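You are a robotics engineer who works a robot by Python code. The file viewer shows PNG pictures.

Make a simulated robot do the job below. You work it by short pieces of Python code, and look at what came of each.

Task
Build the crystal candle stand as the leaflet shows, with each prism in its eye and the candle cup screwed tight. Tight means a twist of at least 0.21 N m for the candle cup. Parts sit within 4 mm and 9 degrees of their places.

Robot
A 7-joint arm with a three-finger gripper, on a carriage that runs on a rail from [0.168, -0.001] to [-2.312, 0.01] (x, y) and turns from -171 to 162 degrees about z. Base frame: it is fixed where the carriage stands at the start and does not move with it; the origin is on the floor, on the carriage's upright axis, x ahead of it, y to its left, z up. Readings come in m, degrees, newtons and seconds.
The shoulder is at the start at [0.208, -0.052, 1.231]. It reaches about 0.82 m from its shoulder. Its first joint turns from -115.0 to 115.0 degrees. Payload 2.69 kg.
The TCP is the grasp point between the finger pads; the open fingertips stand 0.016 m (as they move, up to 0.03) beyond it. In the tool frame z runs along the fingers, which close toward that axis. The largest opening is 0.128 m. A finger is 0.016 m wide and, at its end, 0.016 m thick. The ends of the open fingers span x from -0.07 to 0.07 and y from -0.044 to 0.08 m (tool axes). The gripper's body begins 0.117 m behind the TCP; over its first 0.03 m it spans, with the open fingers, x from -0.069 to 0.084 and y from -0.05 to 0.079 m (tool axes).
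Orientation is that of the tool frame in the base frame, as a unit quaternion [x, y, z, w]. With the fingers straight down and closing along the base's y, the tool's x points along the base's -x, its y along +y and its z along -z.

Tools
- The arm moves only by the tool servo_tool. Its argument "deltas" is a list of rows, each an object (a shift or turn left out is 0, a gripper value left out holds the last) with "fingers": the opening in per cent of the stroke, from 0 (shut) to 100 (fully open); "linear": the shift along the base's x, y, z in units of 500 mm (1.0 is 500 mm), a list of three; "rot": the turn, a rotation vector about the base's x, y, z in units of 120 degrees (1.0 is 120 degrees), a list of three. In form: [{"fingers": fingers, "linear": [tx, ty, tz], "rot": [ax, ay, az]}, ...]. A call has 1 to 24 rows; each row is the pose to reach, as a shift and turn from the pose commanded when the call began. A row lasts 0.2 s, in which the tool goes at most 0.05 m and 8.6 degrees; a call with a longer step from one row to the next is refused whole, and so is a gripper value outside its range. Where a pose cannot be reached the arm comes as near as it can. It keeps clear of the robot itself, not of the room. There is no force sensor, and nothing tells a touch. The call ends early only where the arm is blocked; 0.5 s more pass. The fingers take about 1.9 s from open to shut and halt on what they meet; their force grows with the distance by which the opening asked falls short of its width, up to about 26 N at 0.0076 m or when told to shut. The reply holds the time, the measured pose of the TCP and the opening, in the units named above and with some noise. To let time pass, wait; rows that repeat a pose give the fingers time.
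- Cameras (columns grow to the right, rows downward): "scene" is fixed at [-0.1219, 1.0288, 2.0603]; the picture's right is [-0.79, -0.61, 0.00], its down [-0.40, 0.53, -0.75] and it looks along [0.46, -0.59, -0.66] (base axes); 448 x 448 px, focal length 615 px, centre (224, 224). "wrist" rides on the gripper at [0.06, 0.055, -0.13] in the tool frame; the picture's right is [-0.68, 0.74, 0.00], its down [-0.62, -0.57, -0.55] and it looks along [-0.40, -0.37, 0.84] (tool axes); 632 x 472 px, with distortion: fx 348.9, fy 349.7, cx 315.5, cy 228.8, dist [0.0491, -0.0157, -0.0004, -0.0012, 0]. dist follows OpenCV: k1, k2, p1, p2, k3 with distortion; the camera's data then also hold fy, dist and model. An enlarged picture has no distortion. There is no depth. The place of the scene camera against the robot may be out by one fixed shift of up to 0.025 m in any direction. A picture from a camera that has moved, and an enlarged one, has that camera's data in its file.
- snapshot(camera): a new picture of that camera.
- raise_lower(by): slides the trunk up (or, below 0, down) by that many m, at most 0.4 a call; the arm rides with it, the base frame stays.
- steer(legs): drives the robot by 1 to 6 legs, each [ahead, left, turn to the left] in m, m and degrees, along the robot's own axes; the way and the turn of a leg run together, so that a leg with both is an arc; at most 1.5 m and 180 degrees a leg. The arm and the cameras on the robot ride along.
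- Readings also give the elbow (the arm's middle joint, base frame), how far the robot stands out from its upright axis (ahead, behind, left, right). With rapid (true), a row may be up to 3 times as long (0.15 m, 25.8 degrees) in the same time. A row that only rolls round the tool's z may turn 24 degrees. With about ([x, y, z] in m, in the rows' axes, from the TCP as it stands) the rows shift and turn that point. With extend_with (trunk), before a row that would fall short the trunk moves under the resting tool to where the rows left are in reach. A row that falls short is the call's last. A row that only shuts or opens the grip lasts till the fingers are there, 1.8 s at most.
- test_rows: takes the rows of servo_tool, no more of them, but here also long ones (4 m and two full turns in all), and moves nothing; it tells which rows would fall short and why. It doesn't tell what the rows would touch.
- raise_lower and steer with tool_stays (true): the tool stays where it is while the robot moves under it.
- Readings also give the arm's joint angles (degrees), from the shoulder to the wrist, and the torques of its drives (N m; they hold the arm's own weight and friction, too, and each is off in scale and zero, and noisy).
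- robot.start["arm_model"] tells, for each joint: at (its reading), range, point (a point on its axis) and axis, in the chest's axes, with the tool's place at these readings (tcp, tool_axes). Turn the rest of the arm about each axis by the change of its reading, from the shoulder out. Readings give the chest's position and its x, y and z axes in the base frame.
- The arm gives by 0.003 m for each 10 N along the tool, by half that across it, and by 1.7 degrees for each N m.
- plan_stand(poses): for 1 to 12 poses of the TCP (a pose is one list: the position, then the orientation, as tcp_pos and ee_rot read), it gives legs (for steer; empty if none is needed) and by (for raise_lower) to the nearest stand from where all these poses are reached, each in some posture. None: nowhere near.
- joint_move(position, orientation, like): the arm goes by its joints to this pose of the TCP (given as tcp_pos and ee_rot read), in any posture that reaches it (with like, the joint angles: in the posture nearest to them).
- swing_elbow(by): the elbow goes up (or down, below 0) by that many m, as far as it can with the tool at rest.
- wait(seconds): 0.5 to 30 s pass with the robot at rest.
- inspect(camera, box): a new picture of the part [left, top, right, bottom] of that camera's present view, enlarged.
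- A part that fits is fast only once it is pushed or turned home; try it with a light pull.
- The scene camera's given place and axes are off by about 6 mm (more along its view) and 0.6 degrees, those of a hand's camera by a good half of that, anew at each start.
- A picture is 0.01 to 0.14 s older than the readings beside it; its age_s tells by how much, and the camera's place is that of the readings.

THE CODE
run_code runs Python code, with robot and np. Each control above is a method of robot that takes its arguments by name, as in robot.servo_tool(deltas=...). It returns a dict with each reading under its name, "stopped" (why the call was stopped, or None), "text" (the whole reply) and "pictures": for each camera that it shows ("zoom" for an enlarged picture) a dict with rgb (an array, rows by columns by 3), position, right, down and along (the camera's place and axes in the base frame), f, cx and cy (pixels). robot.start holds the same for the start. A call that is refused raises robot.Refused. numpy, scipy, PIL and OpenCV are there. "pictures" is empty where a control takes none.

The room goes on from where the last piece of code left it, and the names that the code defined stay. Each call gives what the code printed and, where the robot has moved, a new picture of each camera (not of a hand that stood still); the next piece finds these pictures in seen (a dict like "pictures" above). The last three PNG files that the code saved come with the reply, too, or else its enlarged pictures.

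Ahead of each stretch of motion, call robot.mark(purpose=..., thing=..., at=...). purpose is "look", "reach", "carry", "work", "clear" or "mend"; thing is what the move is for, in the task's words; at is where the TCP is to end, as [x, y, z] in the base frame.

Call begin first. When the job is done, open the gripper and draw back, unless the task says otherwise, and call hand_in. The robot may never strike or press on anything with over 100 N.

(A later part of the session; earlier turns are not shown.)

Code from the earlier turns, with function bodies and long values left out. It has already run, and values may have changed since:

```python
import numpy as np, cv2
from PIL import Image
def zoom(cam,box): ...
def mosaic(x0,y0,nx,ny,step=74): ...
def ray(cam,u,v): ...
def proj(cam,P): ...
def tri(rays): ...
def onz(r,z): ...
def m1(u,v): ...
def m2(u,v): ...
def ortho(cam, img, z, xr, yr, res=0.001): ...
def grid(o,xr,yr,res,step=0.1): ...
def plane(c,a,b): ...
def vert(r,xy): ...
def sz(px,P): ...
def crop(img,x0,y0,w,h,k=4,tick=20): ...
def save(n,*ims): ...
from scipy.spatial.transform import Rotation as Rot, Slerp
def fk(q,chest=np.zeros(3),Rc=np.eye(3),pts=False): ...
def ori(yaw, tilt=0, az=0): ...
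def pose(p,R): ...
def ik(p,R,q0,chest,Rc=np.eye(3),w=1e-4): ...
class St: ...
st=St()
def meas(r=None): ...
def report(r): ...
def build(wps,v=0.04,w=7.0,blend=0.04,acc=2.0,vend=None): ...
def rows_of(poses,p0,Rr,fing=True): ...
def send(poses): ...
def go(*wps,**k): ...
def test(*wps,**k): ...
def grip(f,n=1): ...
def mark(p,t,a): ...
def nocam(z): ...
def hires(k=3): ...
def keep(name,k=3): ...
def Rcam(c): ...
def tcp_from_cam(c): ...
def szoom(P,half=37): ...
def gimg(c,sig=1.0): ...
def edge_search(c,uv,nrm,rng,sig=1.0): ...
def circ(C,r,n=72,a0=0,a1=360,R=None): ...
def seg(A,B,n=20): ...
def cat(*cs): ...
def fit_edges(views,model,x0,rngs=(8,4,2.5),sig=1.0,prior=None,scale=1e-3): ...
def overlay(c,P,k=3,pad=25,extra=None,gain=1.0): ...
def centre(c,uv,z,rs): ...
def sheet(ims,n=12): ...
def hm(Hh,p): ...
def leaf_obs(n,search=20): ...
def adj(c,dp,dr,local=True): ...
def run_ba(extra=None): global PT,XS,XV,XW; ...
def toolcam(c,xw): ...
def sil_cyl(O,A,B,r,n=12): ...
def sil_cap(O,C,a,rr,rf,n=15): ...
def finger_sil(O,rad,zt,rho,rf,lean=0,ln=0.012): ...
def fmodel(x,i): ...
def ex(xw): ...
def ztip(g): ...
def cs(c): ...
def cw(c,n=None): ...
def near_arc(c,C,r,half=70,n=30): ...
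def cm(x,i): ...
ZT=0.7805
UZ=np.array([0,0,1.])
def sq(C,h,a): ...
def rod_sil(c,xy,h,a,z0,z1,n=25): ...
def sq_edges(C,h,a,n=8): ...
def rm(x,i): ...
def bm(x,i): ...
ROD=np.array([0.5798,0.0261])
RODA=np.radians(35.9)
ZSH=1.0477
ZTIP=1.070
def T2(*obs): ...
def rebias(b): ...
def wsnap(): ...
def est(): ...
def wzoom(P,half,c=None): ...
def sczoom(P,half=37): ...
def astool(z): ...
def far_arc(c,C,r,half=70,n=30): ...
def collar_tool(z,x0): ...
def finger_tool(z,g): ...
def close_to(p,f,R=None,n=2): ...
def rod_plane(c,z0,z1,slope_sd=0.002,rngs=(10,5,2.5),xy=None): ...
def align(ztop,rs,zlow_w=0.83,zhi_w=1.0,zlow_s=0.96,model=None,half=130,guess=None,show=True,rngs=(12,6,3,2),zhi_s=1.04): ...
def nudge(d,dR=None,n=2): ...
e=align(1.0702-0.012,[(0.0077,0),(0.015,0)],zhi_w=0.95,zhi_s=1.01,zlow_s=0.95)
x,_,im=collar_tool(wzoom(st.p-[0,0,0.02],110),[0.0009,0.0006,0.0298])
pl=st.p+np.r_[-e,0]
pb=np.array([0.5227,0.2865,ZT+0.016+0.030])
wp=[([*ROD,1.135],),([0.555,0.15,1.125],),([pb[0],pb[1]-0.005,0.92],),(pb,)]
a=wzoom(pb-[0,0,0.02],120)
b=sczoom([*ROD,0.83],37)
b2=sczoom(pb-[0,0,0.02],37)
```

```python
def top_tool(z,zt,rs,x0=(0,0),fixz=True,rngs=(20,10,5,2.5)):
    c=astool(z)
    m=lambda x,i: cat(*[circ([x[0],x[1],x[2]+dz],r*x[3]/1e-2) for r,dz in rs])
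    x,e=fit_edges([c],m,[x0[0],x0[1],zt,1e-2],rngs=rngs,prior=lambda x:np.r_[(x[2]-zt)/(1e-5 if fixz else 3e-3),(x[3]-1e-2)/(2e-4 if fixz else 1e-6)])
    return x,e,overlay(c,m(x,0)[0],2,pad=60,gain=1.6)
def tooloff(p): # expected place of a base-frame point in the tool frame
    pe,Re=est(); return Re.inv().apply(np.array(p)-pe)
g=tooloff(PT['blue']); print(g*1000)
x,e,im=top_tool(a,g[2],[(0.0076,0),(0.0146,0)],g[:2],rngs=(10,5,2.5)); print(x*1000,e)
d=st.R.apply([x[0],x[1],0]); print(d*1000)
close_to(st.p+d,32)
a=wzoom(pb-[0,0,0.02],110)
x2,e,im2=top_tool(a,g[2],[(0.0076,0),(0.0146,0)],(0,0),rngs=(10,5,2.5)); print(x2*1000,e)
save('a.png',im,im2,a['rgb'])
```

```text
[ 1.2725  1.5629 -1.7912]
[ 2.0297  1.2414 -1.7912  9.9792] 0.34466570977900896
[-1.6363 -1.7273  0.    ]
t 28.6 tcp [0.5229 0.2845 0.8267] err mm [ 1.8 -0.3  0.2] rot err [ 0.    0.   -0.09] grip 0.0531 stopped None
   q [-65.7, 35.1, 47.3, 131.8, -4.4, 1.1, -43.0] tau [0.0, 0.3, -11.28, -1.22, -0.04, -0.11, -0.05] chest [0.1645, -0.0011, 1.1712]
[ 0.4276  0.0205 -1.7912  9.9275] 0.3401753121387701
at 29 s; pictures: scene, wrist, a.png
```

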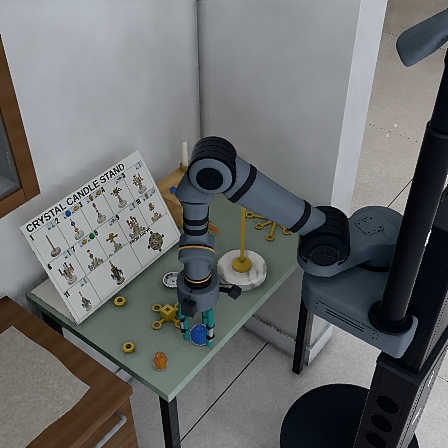

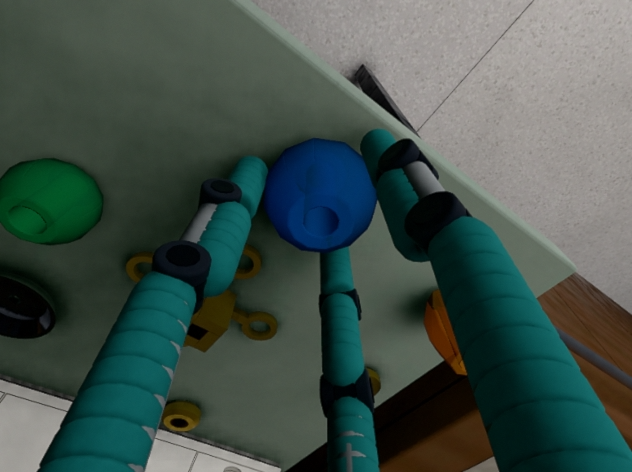

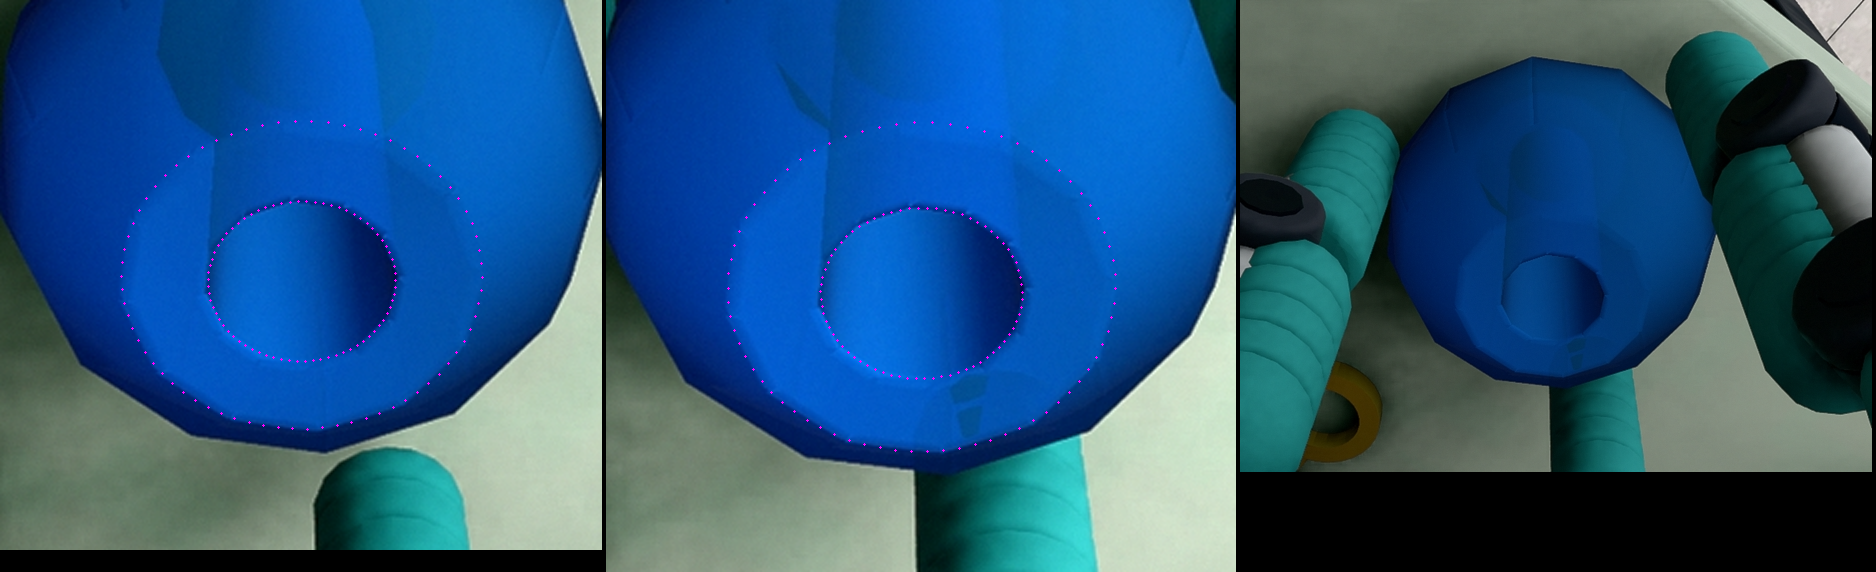

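```python
def build(wps,v=0.04,w=7.0,blend=0.04,acc=2.0):
    """wps: (p, R or None, fingers or None, step or None, blend or None)"""
    P=[st.p.copy()];Rs=[st.R];F=[st.f];Vs=[];Bl=[0]
    g=lambda wp,i,d: wp[i] if len(wp)>i and wp[i] is not None else d
    for wp in wps:
        P.append(np.array(wp[0],float)); Rs.append(g(wp,1,Rs[-1])); F.append(g(wp,2,F[-1])); Vs.append(g(wp,3,v)); Bl.append(g(wp,4,blend))
    n=len(P)-1
    T=[max(np.linalg.norm(P[i+1]-P[i])/Vs[i],np.degrees((Rs[i+1]*Rs[i].inv()).magnitude())/w,1e-3) for i in range(n)]
    Tc=np.r_[0,np.cumsum(T)]; sl=Slerp(Tc,Rot.concatenate(Rs)); Pa=np.array(P)
    def lin(s): return np.array([np.interp(s,Tc,Pa[:,k]) for k in range(3)])
    def pos(s):
        for i in range(1,n):
            li=max(np.linalg.norm(P[i]-P[i-1]),1e-6); lo=max(np.linalg.norm(P[i+1]-P[i]),1e-6)
            a=min(Bl[i]/li,0.48)*T[i-1]; b=min(Bl[i]/lo,0.48)*T[i]
            if Tc[i]-a<s<Tc[i]+b:
                u=(s-(Tc[i]-a))/(a+b); return (1-u)**2*lin(Tc[i]-a)+2*u*(1-u)*P[i]+u*u*lin(Tc[i]+b)
        return lin(s)
    tot=Tc[-1]; N=max(int(np.ceil(tot+acc)),1)
    while True:
        k=np.arange(N)+0.5
        sp=np.minimum(1,np.minimum(k/(acc+1e-9),(N-k)/(acc+1e-9))) if acc>0 else np.ones(N)
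        s=np.minimum(np.cumsum(sp)/sp.sum()*tot,tot)
        out=[(pos(x),sl(x),float(np.interp(x,Tc,F))) for x in s]
        pp=np.array([st.p]+[o[0] for o in out])
        if np.linalg.norm(np.diff(pp,axis=0),axis=1).max()<0.0495: return out
        N+=1
def to_rod(zb,R,mid,dxy=(0,0),above=0.005,lift=0.07):
    """zb: tool z of the part's bottom"""
    xy=ROD+np.array(dxy); zt=ZTIP+zb
    return [(st.p+[0,0,lift],None,None,None,0.05),([*mid,zt+0.035],R,None,None,0.08),([*xy,zt+0.035],R,None,0.035,0.025),([*xy,zt+0.004],R,None,0.016,0),([*xy,ZSH+zb+above],R,None,0.011)]
wp=to_rod(0.0462,ori(78),(0.56,0.14),(0,0.0006))
test(*wp)
mark('carry','blue ball',[*ROD,0.963])
go(*wp)
p=est()[0]; print(p)
e=align(p[2]+0.0018,[(0.0076,0),(0.0146,0)],zhi_w=0.97,zhi_s=1.03,rngs=(8,5,3,2),guess=p+[0,0,0.0018])
```

```text
every row is in reach
t 32.9 tcp [0.5787 0.0265 1.0982] err mm [-1.1 -0.2 -0.7] rot err [ 0.    0.   -0.09] grip 0.0531 stopped None
   q [-18.8, 26.3, -9.6, 128.4, -20.2, 72.1, -104.9] tau [-0.35, 0.16, -4.66, -5.55, 0.07, -0.05, 0.01] chest [0.1646, -0.001, 1.1713]
[0.5799 0.0268 1.0975]
  rod [-0.6  -0.12  0.05] 0.24 part [0.5805 0.0263 0.0099] 0.27 off mm 0.44 n [-0.5931  0.8051  0.0012]
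  rod [-0.66 -0.13  0.09] 0.08 part [0.5791 0.0252 0.0102] 0.27 off mm -0.37 n [0.8195 0.5731 0.0013]
part - rod (mm) [-0.5501  0.143 ]  part tri (array([0.5793, 0.0258, 1.1001]), [0.0006853808941417823, 0.0006853808941420534])
at 33 s; pictures: scene, wrist, a.png
```

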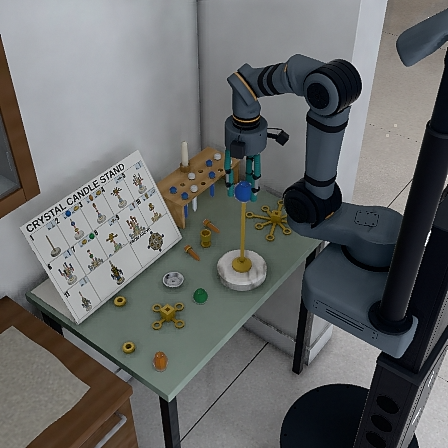

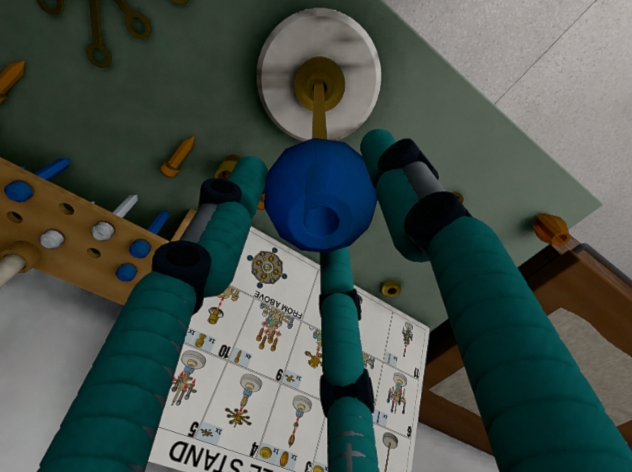

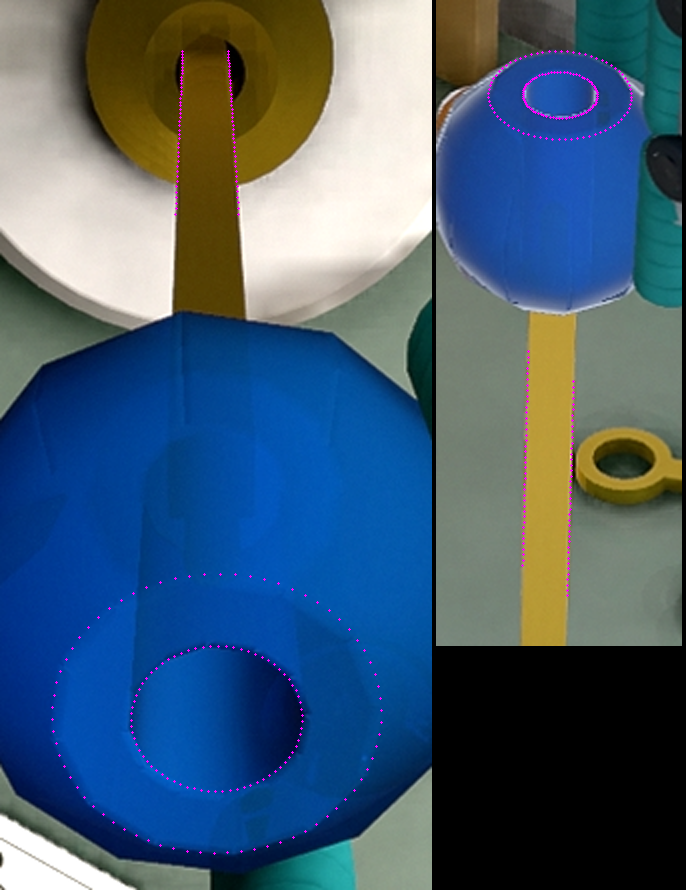

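```python
def ease(e,dz):
    go((st.p+np.r_[-e,-0.001],None,None,0.001),(st.p+np.r_[-e,-dz],None,None,0.005),acc=0.7,blend=0)
p0=est()[0]
ease(e,0.012)
p=est()[0]; print(p,(p-p0)*1000)
e=align(p[2]+0.0018,[(0.0076,0),(0.0146,0)],zlow_w=0.87,zhi_w=0.97,zhi_s=1.015,rngs=(8,5,3,2),guess=p+[0,0,0.0018])
x2,_,im2=top_tool(wzoom(p-[0,0,0.02],110),g[2],[(0.0076,0),(0.0146,0)],(0,0),rngs=(10,5,2.5)); print(x2*1000)
```

```text
t 34.1 tcp [0.5808 0.0254 1.0895] err mm [ 0.4 -1.2  2.6] rot err [-0.14  0.18 -0.02] grip 0.0531 stopped None
   q [-18.8, 26.5, -8.3, 129.8, -19.0, 68.9, -104.0] tau [0.58, 0.17, -5.11, -6.42, -0.16, -0.4, -0.09] chest [0.1644, -0.0008, 1.1713]
[0.5809 0.0257 1.0883] [ 0.9858 -1.0893 -9.2053]
  rod [-0.42 -0.06  0.14] 0.15 part [0.5801 0.0251 0.0099] 0.27 off mm -0.56 n [-0.6067  0.7949  0.0006]
  rod [-0.68 -0.17  0.1 ] 0.08 part [0.5797 0.0271 0.0101] 0.27 off mm 1.23 n [0.8197 0.5728 0.0017]
part - rod (mm) [1.2979 0.2876]  part tri (array([0.5808, 0.0256, 1.0887]), [3.548026712922169e-05, 3.548026712903562e-05])
[ 0.4364  0.1268 -1.7912  9.9313]
at 34 s; pictures: scene, wrist, a.png
```

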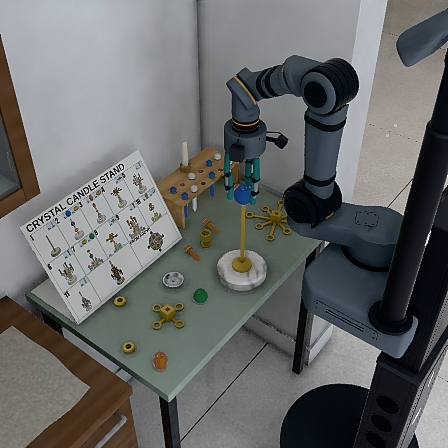

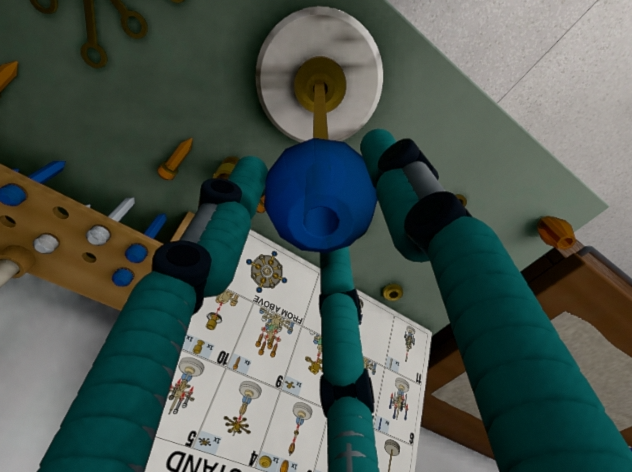

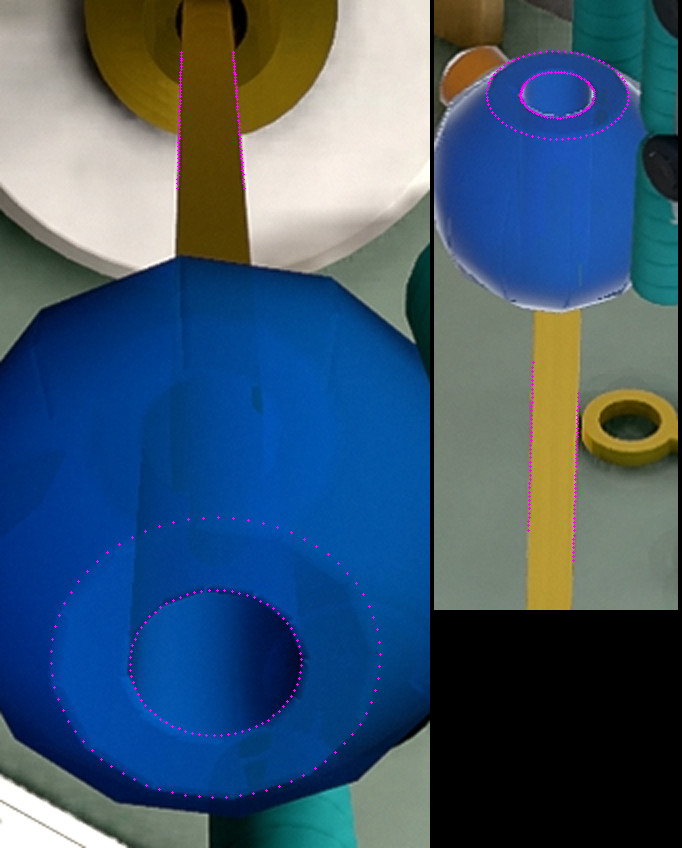

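```python
pl=st.p+np.r_[-e*0.8,0]; pl[2]=0.960
go((st.p+np.r_[-e*0.8,-0.004],None,None,0.004),(pl,),v=0.018,acc=1.5,blend=0.003)
print(est()[0])
b=sczoom([*ROD,0.90],37); save('a.png',b['rgb'])
print(rod_plane(b,0.85,0.88)[2]*1000)
```

```text
t 36.6 tcp [0.5796 0.0251 0.9626] err mm [ 0.3 -1.2  2.6] rot err [-0.16  0.02 -0.09] grip 0.054 stopped None
   q [-28.3, 41.6, 13.2, 144.0, -7.0, 26.3, -97.1] tau [-0.11, -0.12, -7.54, -3.6, -0.08, 0.1, -0.03] chest [0.1646, -0.0009, 1.1716]
[0.5803 0.0258 0.9615]
[-0.5461 -0.1092  0.0361]
at 37 s; pictures: scene, wrist, a.png
```

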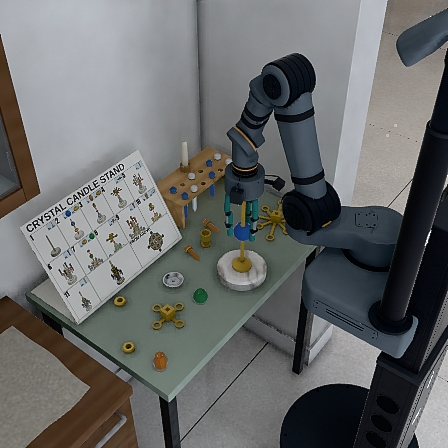

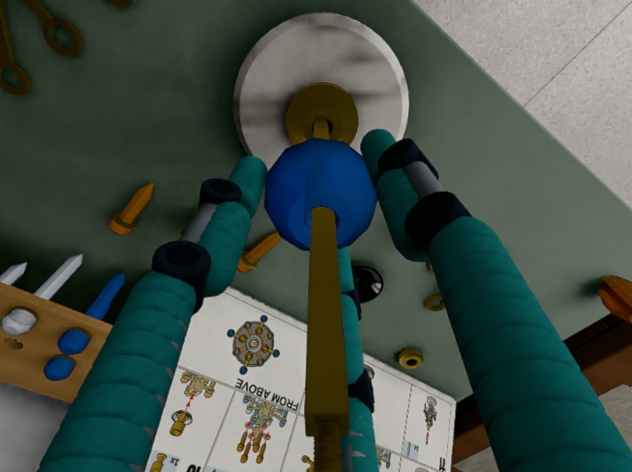

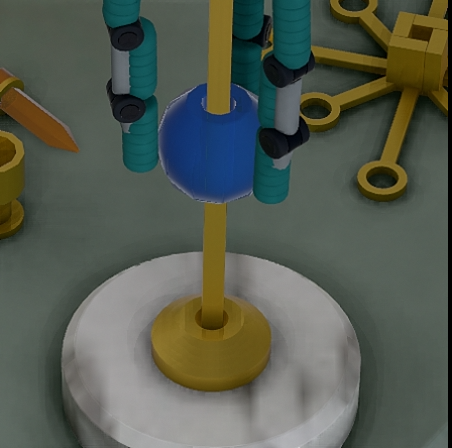

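```python
mark('clear','blue ball',[*ROD,1.125])
grip(50)
st.p=st.p+[0.0003,-0.0003,0.001]
pr=np.array([*PT['ring2'][:2],ZT+0.0035+0.030])
mark('reach','brass ring',pr)
wp=[([*ROD,1.135],),([0.60,0.16,1.125],None,46),([pr[0],pr[1]-0.003,0.90],None,39,None,0.04),(pr+[0,0,0.02],None,39,0.03,0),(pr,None,39,0.012)]
go(*wp,blend=0.05,acc=2)
print(est()[0])
a=wzoom(pr-[0,0,0.025],100); b=sczoom([*ROD,0.86],37); b2=sczoom(pr-[0,0,0.02],25)
def ring_tool(z,x0):
    c=astool(z)
    m=lambda x,i: cat(circ(x[:3]-UZ*0.012,0.0077),circ(x[:3]-UZ*0.012,0.013),near_arc(c,x[:3],0.016,50))
    x,e=fit_edges([c],m,x0,rngs=(14,8,4,2.5)); return x,e,overlay(c,m(x,0)[0],2,gain=1.6)
g=tooloff([*PT['ring2'][:2],ZT]); x,e,im=ring_tool(a,g); print(g*1000,x*1000,e)
save('a.png',im,b['rgb'],b2['rgb'])
```

```text
t 37.1 tcp [0.5789 0.0243 0.9625] err mm [-0.4 -2.   2.5] rot err [-0.09 -0.07 -0.09] grip 0.0638 stopped None
   q [-28.1, 41.6, 13.1, 144.1, -7.0, 26.2, -97.3] tau [0.39, 0.12, -7.18, -3.28, -0.03, 0.06, -0.04] chest [0.1662, -0.0009, 1.1722]
t 42.1 tcp [0.65   0.4159 0.8137] err mm [ 1.1 -0.4 -0.3] rot err [-0.11 -0.23 -0.25] grip 0.0506 stopped None
   q [-59.4, 20.7, 65.6, 77.3, -11.5, 42.9, -49.3] tau [-0.14, 0.21, -15.65, -4.48, 0.04, -0.07, -0.03] chest [0.1662, -0.0009, 1.1723]
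[0.6502 0.4168 0.8133]
[ 0.7678  1.3443 32.7908] [ 0.3347  0.6463 32.3325] 0.3491605574172882
at 42 s; pictures: scene, wrist, a.png
```

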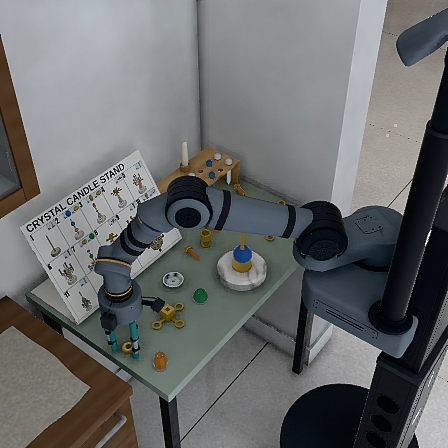

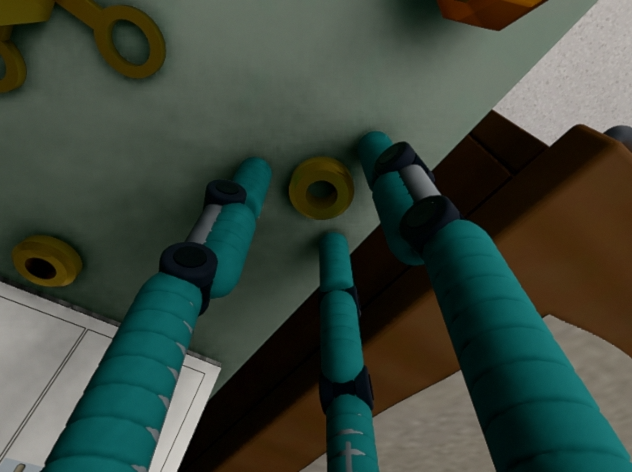

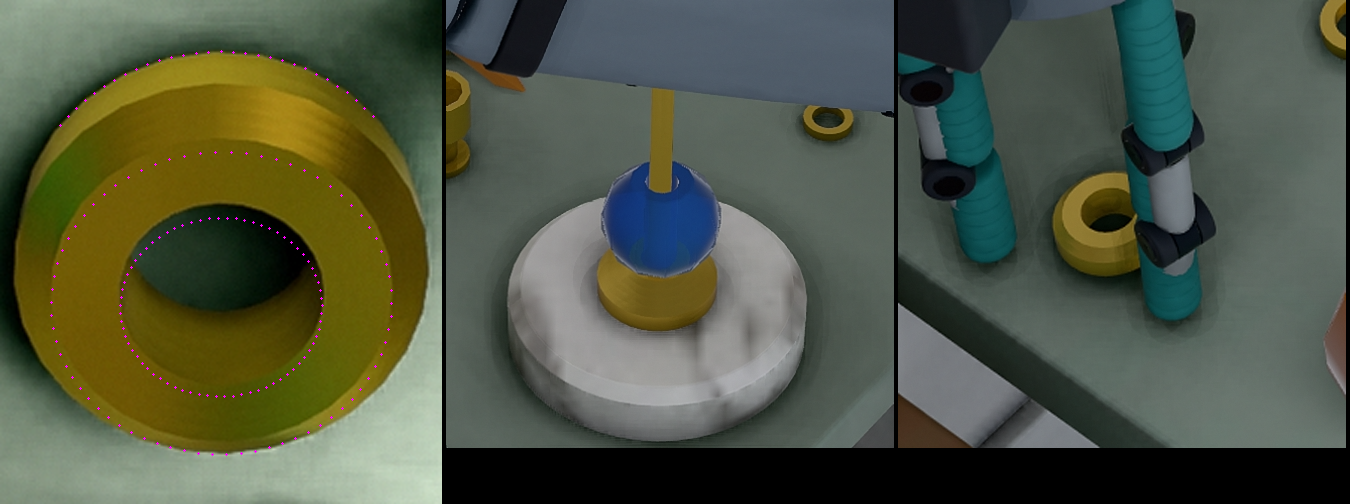

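```python
def ring_tool(z,x0):
    c=astool(z)
    m=lambda x,i: cat(circ(x[:3]-UZ*0.012,0.0077),circ(x[:3]-UZ*0.012,0.013),far_arc(c,x[:3]-UZ*0.009,0.016,60),near_arc(c,x[:3]-UZ*0.003,0.016,50))
    x,e=fit_edges([c],m,x0,rngs=(16,8,4,2.5)); return x,e,overlay(c,m(x,0)[0],2,gain=1.6)
x,e,im=ring_tool(a,g); print(x*1000,e)
d=st.R.apply([x[0],x[1],0]); d[2]=-(np.clip((x[2]+g[2])/2,0.030,0.036)-0.0306); print(d*1000)
close_to(st.p+d,16)
a=wzoom(pr-[0,0,0.025],100)
x2,e,im2=ring_tool(a,[0.0003,0.0002,0.031]); print(x2*1000,e,finger_tool(a,st.last['grip_width']))
save('a.png',im,im2,a['rgb'])
```

```text
[ 0.9876  1.2534 32.909 ] 0.15638033357384112
[-1.4314 -0.7054 -2.2499]
t 43.3 tcp [0.6479 0.4157 0.8106] err mm [ 0.4  0.1 -1.2] rot err [-0.11 -0.23 -0.25] grip 0.0317 stopped None
   q [-59.6, 20.9, 65.6, 77.9, -11.3, 42.1, -49.1] tau [-0.06, 0.52, -16.02, -4.12, 0.0, -0.02, -0.04] chest [0.1663, -0.0008, 1.1723]
[ 0.5529  0.3839 30.2119] 0.1553197365463388 (array([0.0235, 0.0298]), 0.21205713848320057)
at 43 s; pictures: scene, wrist, a.png
```

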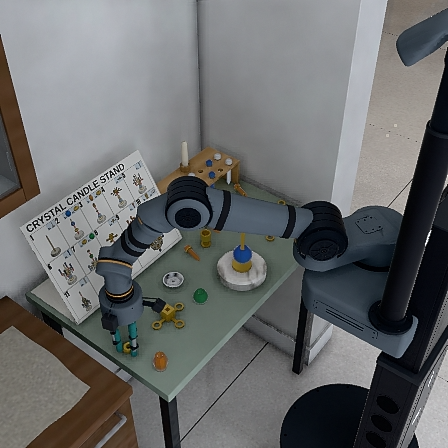

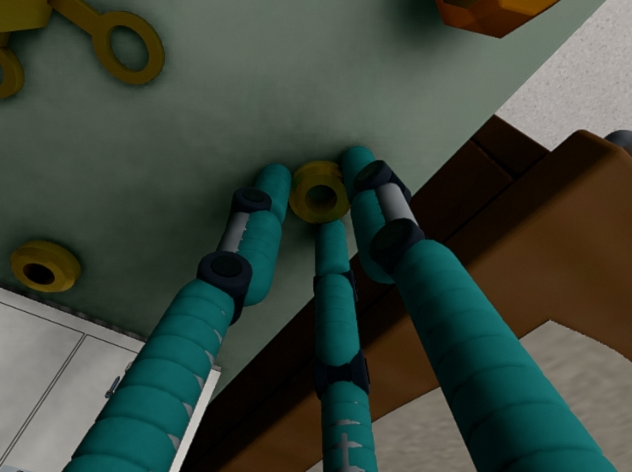

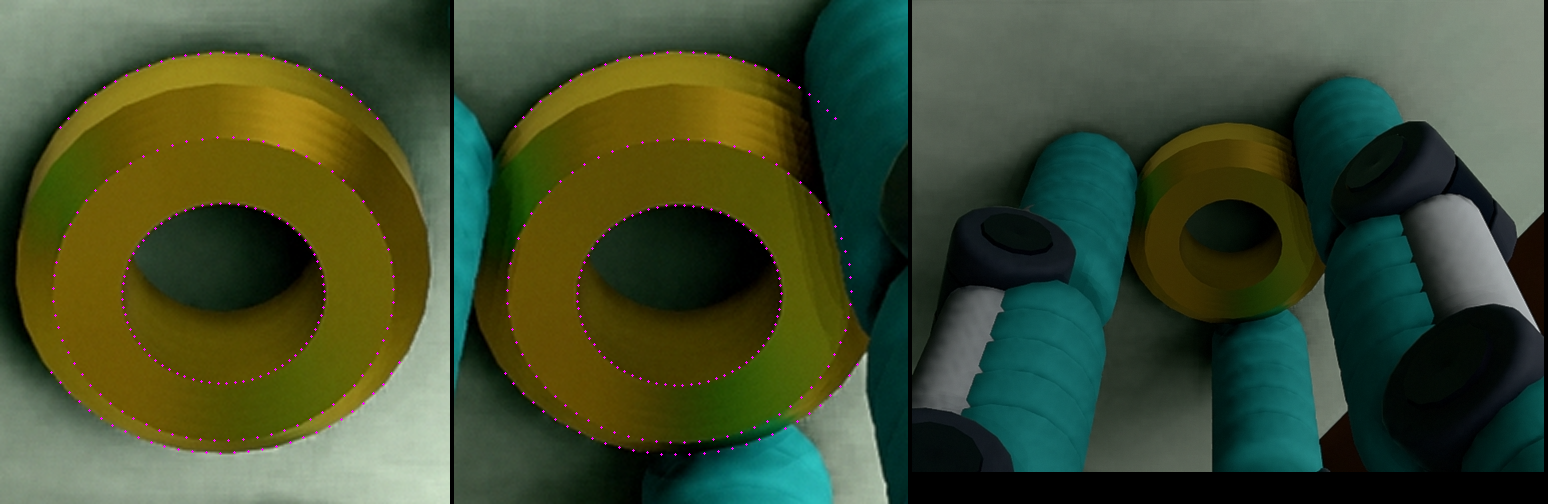

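```python
wp=to_rod(0.0302,ori(90),(0.595,0.15),(0,0.0003),lift=0.09,above=0.004)
mark('carry','brass ring',[*ROD,0.962])
go(*wp)
p=est()[0]; print(p)
e=align(p[2]-0.0182,[(0.0077,0),(0.013,0)],zlow_w=0.92,zhi_w=1.0,zhi_s=1.02,rngs=(8,5,3,2),guess=p-[0,0,0.0182],half=90)
```

```text
t 48.0 tcp [0.58   0.0263 1.0837] err mm [ 0.2 -0.1  1.8] rot err [-0.08  0.08 -0.32] grip 0.0317 stopped None
   q [-28.8, 42.3, -5.2, 128.1, -18.5, 67.2, -121.2] tau [0.42, 0.74, -5.63, -5.11, 0.08, -0.07, -0.08] chest [0.1663, -0.0009, 1.1718]
[0.58   0.0264 1.0838]
  rod [-0.41  0.07  0.08] 0.05 part [0.5798 0.026  0.01  ] 0.27 off mm 0.36 n [-0.7525  0.6586 -0.0007]
  rod [-0.68 -0.18  0.09] 0.09 part [0.578  0.0279 0.0099] 0.2 off mm 0.29 n [0.8197 0.5727 0.0018]
part - rod (mm) [-0.019   0.5283]  part tri (array([0.5797, 0.0264, 1.0642]), [0.0005733743151826262, 0.0005733743151828591])
at 48 s; pictures: scene, wrist, a.png
```

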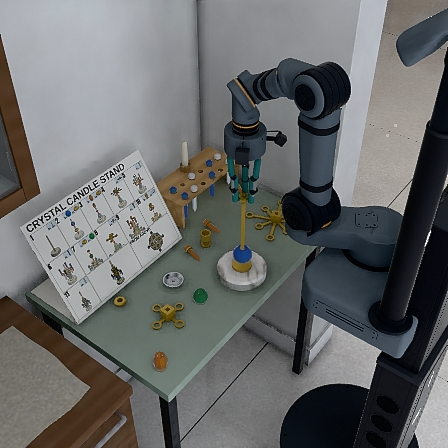

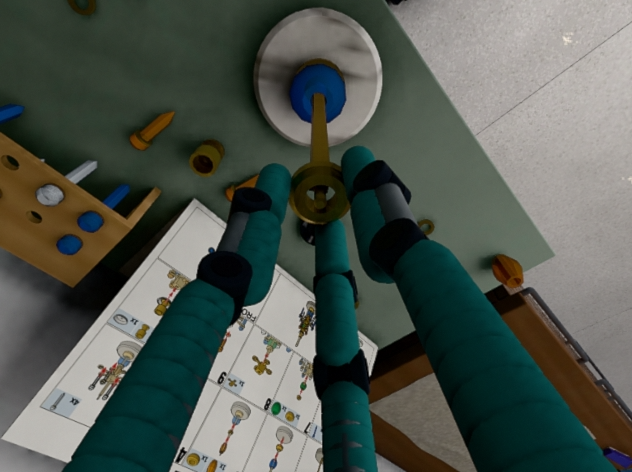

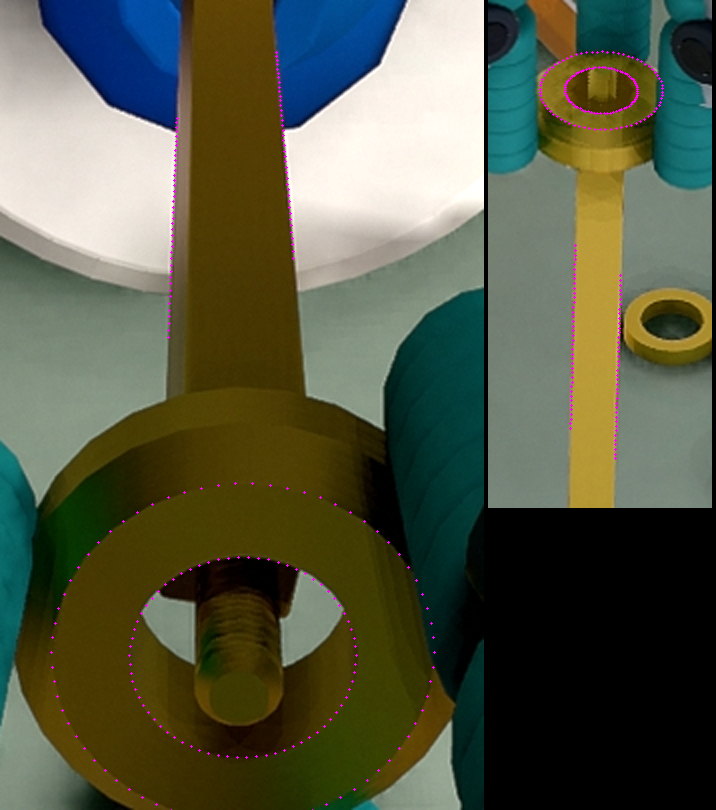

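```python
p0=est()[0]
ease(e*0.8,0.012)
p=est()[0]; print(p,(p-p0)*1000)
e=align(p[2]-0.0182,[(0.0077,0),(0.013,0)],zlow_w=0.92,zhi_w=0.99,zhi_s=1.01,rngs=(8,5,3,2),guess=p-[0,0,0.0182],half=90)
print(ring_tool(wzoom(p-[0,0,0.025],100),[0.0005,0.0004,0.0302])[0]*1000)
```

```text
t 49.0 tcp [0.5809 0.0249 1.0702] err mm [ 1.1 -1.1  0.3] rot err [ 0.    0.16 -0.32] grip 0.0317 stopped None
   q [-28.8, 42.5, -3.6, 130.1, -17.1, 62.8, -120.0] tau [-0.57, 0.42, -5.74, -4.95, 0.04, -0.04, 0.01] chest [0.1663, -0.0009, 1.1718]
[0.5804 0.0254 1.0694] [  0.3617  -1.0899 -14.4157]
  rod [ 0.6  -0.01  0.04] 0.05 part [0.5793 0.0249 0.01  ] 0.21 off mm -0.96 n [-0.7643  0.6449  0.0001]
  rod [-0.74 -0.27  0.09] 0.08 part [0.5795 0.0249 0.01  ] 0.12 off mm -0.2 n [0.8202 0.5721 0.0027]
part - rod (mm) [ 0.4292 -0.9735]  part tri (array([0.5794, 0.0249, 1.0512]), [8.914046215914638e-05, 8.914046215898884e-05])
[ 0.4706  0.2739 30.3709]
at 49 s; pictures: scene, wrist, a.png
```

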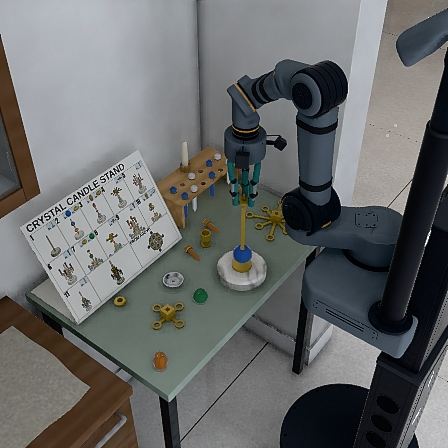

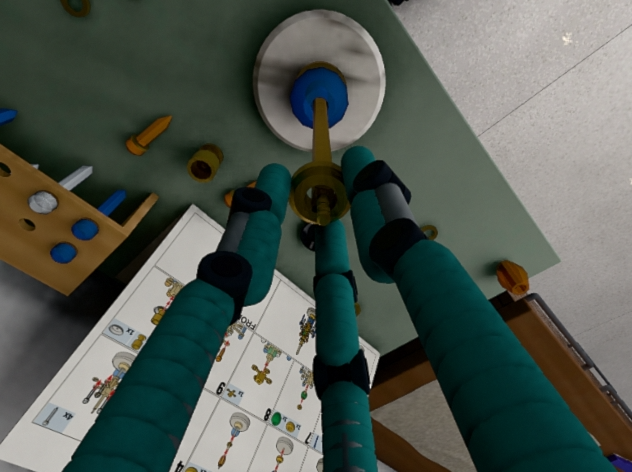

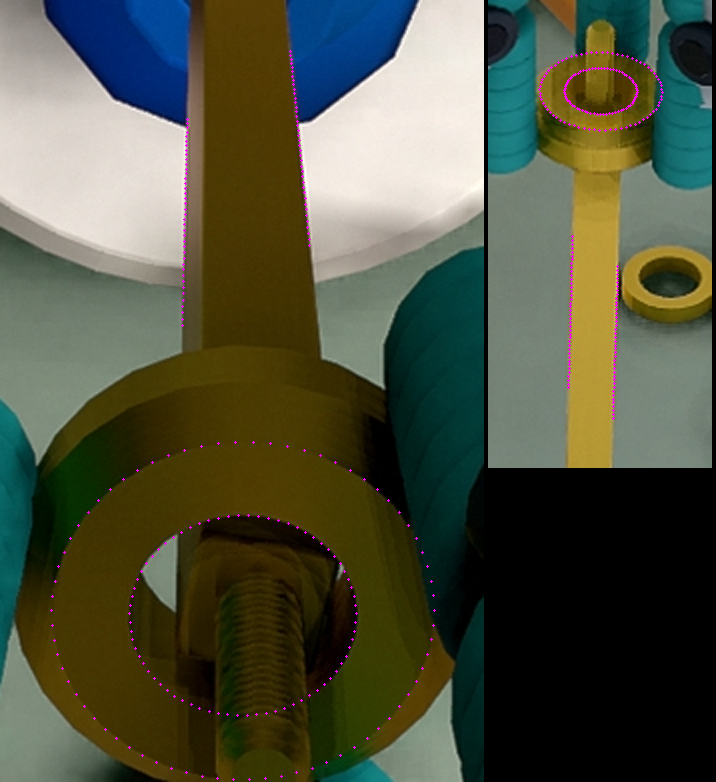

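```python
def slide(e,z,v=0.018):
    pl=st.p+np.r_[-e*0.8,0]; pl[2]=z
    go((st.p+np.r_[-e*0.8,-0.004],None,None,0.004),(pl,),v=v,acc=1.5,blend=0.003)
slide(e,0.961)
print(est()[0])
mark('clear','brass ring',[*ROD,1.125])
grip(36)
pa=np.array([*PT['amber'][:2],ZT+0.014+0.030])
mark('reach','amber bead',pa)
wp=[([*ROD,1.135],),([0.57,0.16,1.125],ori(90),42),([pa[0],pa[1]-0.003,0.92],ori(90),44,None,0.04),(pa+[0,0,0.02],None,44,0.03,0),(pa,None,44,0.014)]
go(*wp,blend=0.05,acc=2)
print(est()[0])
a=wzoom(pa-[0,0,0.015],100); b=sczoom([*ROD,0.86],37); b2=sczoom(pa-[0,0,0.02],25)
g=tooloff(PT['amber']); x,e,im=top_tool(a,g[2],[(0.0073,0),(0.0115,0)],g[:2],rngs=(12,6,3)); print(g*1000,x*1000,e)
save('a.png',a['rgb'],im,b['rgb'],b2['rgb'])
```

```text
t 51.3 tcp [0.579  0.0248 0.9612] err mm [-0.5 -2.   0.2] rot err [-0.08  0.08 -0.32] grip 0.0317 stopped None
   q [-39.5, 57.8, 16.6, 138.3, -7.7, 29.2, -114.8] tau [-0.28, 0.37, -7.98, -3.12, -0.12, -0.08, -0.01] chest [0.1662, -0.0008, 1.172]
[0.5789 0.0256 0.9608]
t 52.0 tcp [0.579  0.0248 0.9612] err mm [-0.5 -2.   0.2] rot err [-0.08  0.08 -0.32] grip 0.0464 stopped None
   q [-39.5, 57.8, 16.6, 138.3, -7.7, 29.1, -114.7] tau [0.0, 0.14, -7.94, -3.24, -0.02, 0.02, -0.05] chest [0.1663, -0.0008, 1.172]
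t 56.8 tcp [0.5472 0.4057 0.8241] err mm [ 0.3 -2.5 -0.4] rot err [-0.08 -0.08  0.16] grip 0.0556 stopped None
   q [-77.7, 37.0, 55.6, 100.4, -7.6, 27.8, -55.4] tau [-0.35, 0.59, -14.28, -2.91, 0.07, -0.06, -0.07] chest [0.1665, -0.0009, 1.1691]
[0.5469 0.4059 0.8243]
[-2.3325 -0.0697 -6.0811] [-1.4682 -0.3808 -6.0811 10.1131] 0.6108470799301544
at 57 s; pictures: scene, wrist
```

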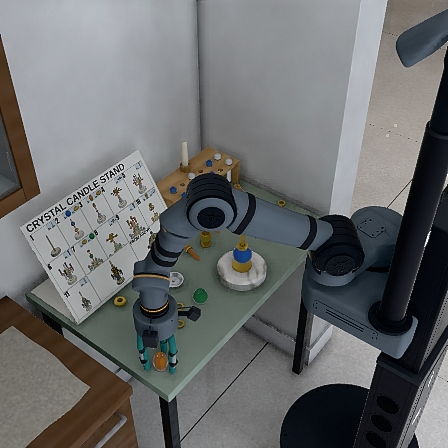

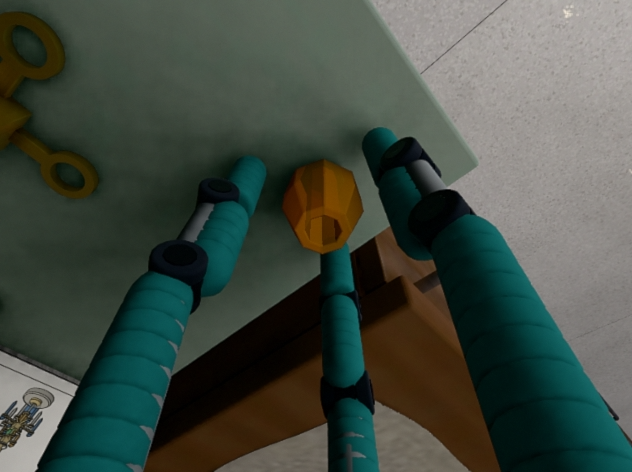

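```python
def save(n,*ims):
    h=max(i.shape[0] for i in ims)
    o=np.hstack([np.pad(i,((0,h-i.shape[0]),(0,4),(0,0))) for i in ims])
    k=min(1,1900/o.shape[1],1500/o.shape[0])
    if k<1: o=cv2.resize(o,None,fx=k,fy=k,interpolation=cv2.INTER_AREA)
    Image.fromarray(o).save(n)
d=st.R.apply([x[0]-0.0003,x[1]-0.0002,0]); print(d*1000)
close_to(st.p+d,19)
a=wzoom(pa-[0,0,0.015],100)
x2,e,im2=top_tool(a,g[2],[(0.0073,0),(0.0115,0)],(0,0),rngs=(12,6,3)); print(x2*1000,e)
save('a.png',a['rgb'],im2); save('b.png',b['rgb'],b2['rgb'])
```

```text
[0.5808 1.7682 0.    ]
t 58.0 tcp [0.5463 0.4096 0.8243] err mm [-1.2 -0.4 -0.2] rot err [-0.08 -0.08  0.16] grip 0.0375 stopped None
   q [-77.7, 36.6, 55.7, 99.8, -7.7, 28.2, -55.3] tau [-0.2, 0.32, -14.06, -3.5, -0.02, -0.05, 0.01] chest [0.1661, -0.001, 1.1691]
[ 0.5458  0.0239 -6.0811 10.0514] 0.5697288635529214
at 58 s; pictures: scene, wrist, a.png, b.png
```

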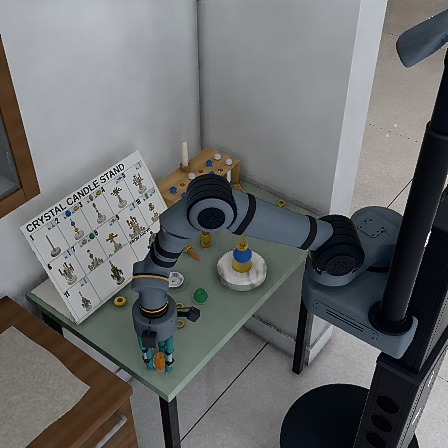

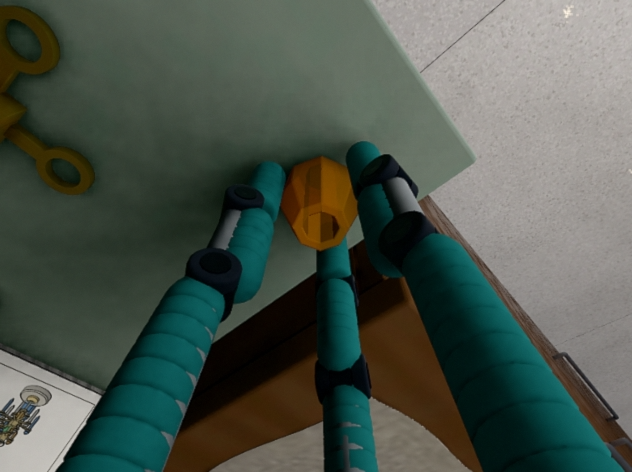

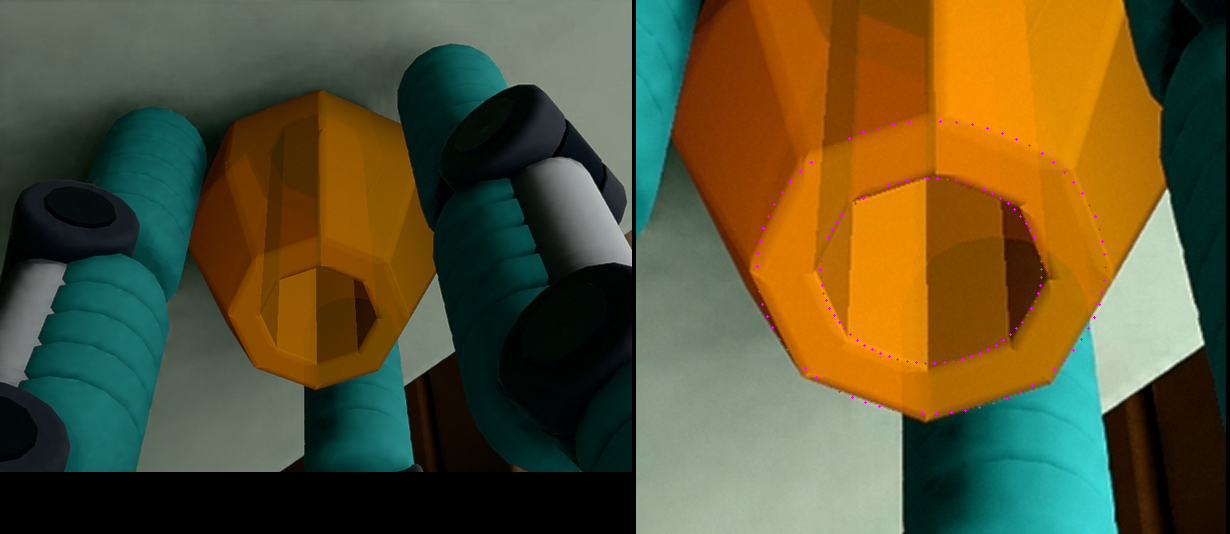

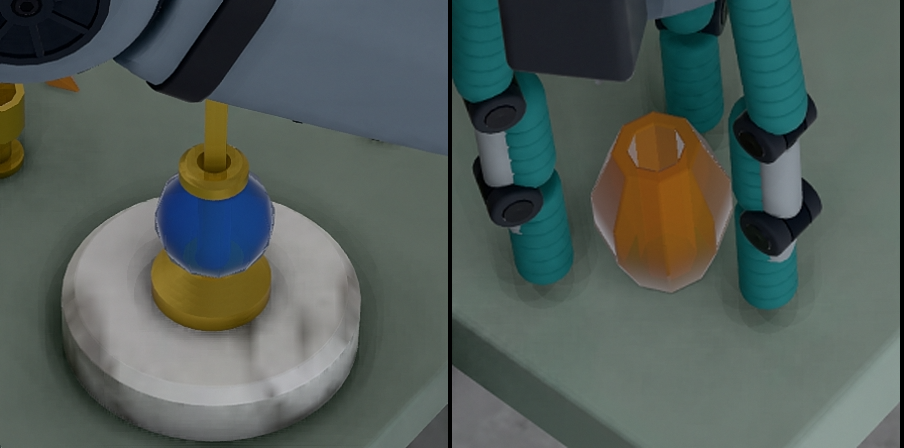

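```python
def poly(C,r,a,N,n=6):
    K=[np.array(C)+r*np.array([np.cos(a+k*2*np.pi/N),np.sin(a+k*2*np.pi/N),0]) for k in range(N)]
    return cat(*[seg(K[k],K[(k+1)%N],n) for k in range(N)])
c=astool(a)
m=lambda x,i: cat(poly(x[:3],0.0077,x[3]*100,8),poly(x[:3],0.012,x[3]*100,8,8))
x,e=fit_edges([c],m,[0.0005,0,-0.006,np.radians(42.5)/100],rngs=(10,5,2.5)); print(x*1000,np.degrees(x[3]*100),e)
at=np.degrees(x[3]*100)
yaw=(35.9-(180-at))%45+45; print(yaw)
wp=to_rod(0.044,ori(yaw),(0.57,0.16),(0,0.0003),lift=0.09,above=0.004)
mark('carry','amber bead',[*ROD,0.961])
go(*wp)
p=est()[0]; print(p)
def amb(zt): return lambda c,x: cat(poly([x[0],x[1],zt],0.0077*x[2]/1e-2,RODA+x[3]*100,8),poly([x[0],x[1],zt],0.012*x[2]/1e-2,RODA+x[3]*100,8,8))
e=align(p[2]+0.006,None,model=amb(p[2]+0.006),zlow_w=0.93,zhi_w=0.99,zhi_s=1.03,rngs=(8,5,3,2),guess=p,half=100)
```

```text
[ 1.4801  0.8167 -8.0525  7.7558] 44.43741286257984 0.23888194367277388
80.33741286257984
t 62.5 tcp [0.5811 0.024  1.0936] err mm [ 1.3 -2.4 -2.1] rot err [0.09 0.07 0.17] grip 0.0375 stopped None
   q [-37.1, 54.7, -2.6, 122.3, -19.7, 71.0, -117.3] tau [0.36, 0.57, -6.28, -5.32, 0.01, 0.02, -0.08] chest [0.1658, -0.0004, 1.1712]
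[0.581  0.0245 1.0938]
  rod [-0.87 -0.07  0.06] 0.1 part [0.581  0.0247 0.0102 0.    ] 0.14 off mm -0.92 n [-0.6452  0.764   0.0007]
  rod [-0.64 -0.13  0.08] 0.1 part [0.5797 0.025  0.01   0.0001] 0.23 off mm -0.04 n [0.8195 0.5731 0.0013]
part - rod (mm) [ 0.5014 -0.7831]  part tri (array([0.5805, 0.0246, 1.0996]), [0.0005374491449566569, 0.0005374491449566951])
at 63 s; pictures: scene, wrist, a.png
```

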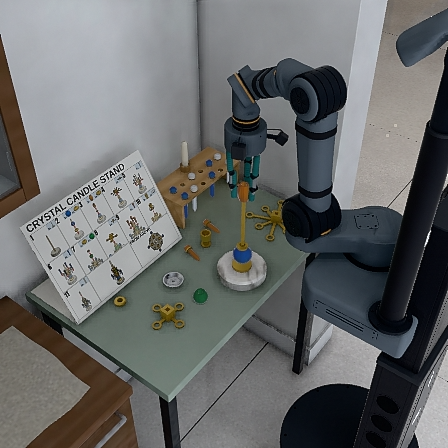

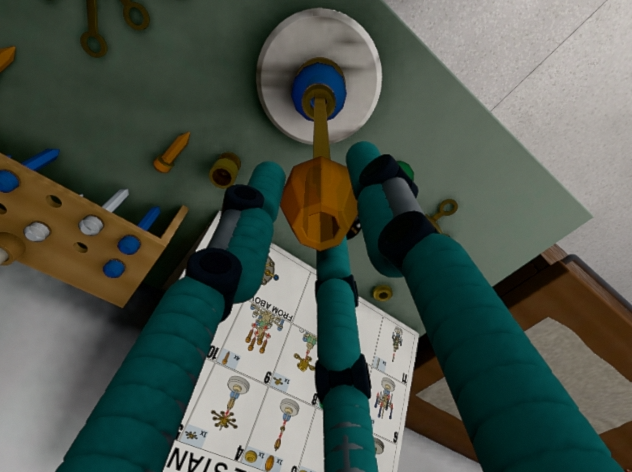

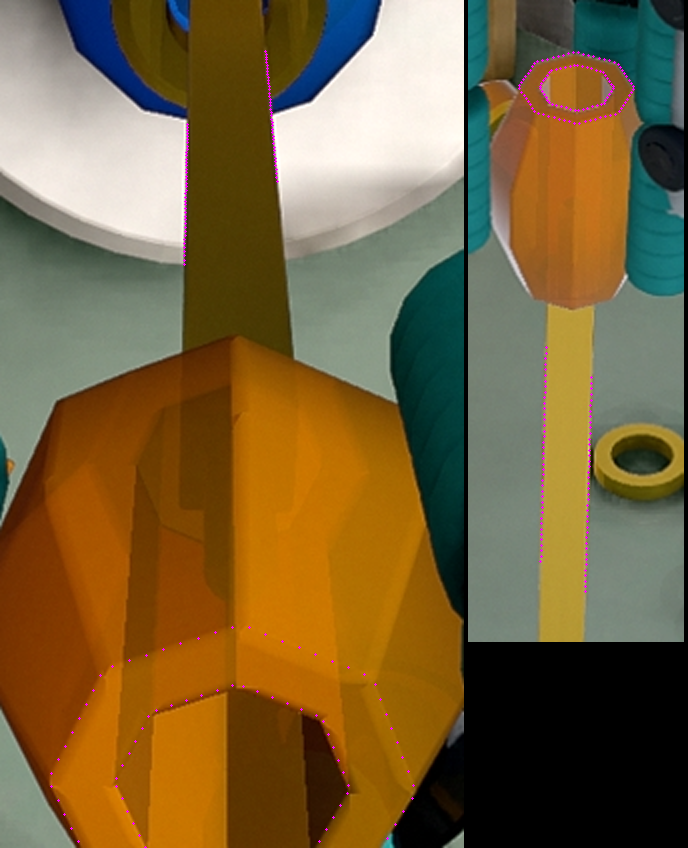

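```python
def ease(e,dz,dR=None,step=0.004):
    p1=st.p+np.r_[-e,0]; R=st.R if dR is None else dR*st.R; n=int(np.ceil(dz/step))
    return send([(p1,R,st.f)]+[(p1-[0,0,dz*(i+1)/n],R,st.f) for i in range(n)])
p0=est()[0]
ease(e,0.009)
p=est()[0]; print(p,(p-p0)*1000)
e=align(p[2]+0.006,None,model=amb(p[2]+0.006),zlow_w=0.93,zhi_w=0.99,zhi_s=1.02,rngs=(8,5,3,2),guess=p,half=120)
```

```text
t 63.7 tcp [0.5807 0.0265 1.0865] err mm [ 1.4 -0.7 -0.2] rot err [0.09 0.07 0.17] grip 0.0375 stopped None
   q [-37.6, 54.8, -1.9, 123.6, -18.8, 68.5, -116.1] tau [0.16, 0.61, -6.49, -5.32, -0.02, 0.11, -0.09] chest [0.1657, -0.0003, 1.1712]
[0.5813 0.0264 1.0858] [ 0.2508  1.8961 -8.0088]
  rod [-1.94  0.1   0.1 ] 0.08 part [ 0.5815  0.0256  0.0101 -0.    ] 0.3 off mm 0.44 n [-0.6315  0.7754 -0.001 ]
  rod [-0.68 -0.19  0.09] 0.09 part [0.5797 0.0267 0.01   0.0001] 0.33 off mm 1.03 n [0.8198 0.5727 0.0019]
part - rod (mm) [0.5487 1.0096]  part tri (array([0.5811, 0.0257, 1.0911]), [0.0007074630070838792, 0.0007074630070837729])
at 64 s; pictures: scene, wrist, a.png
```

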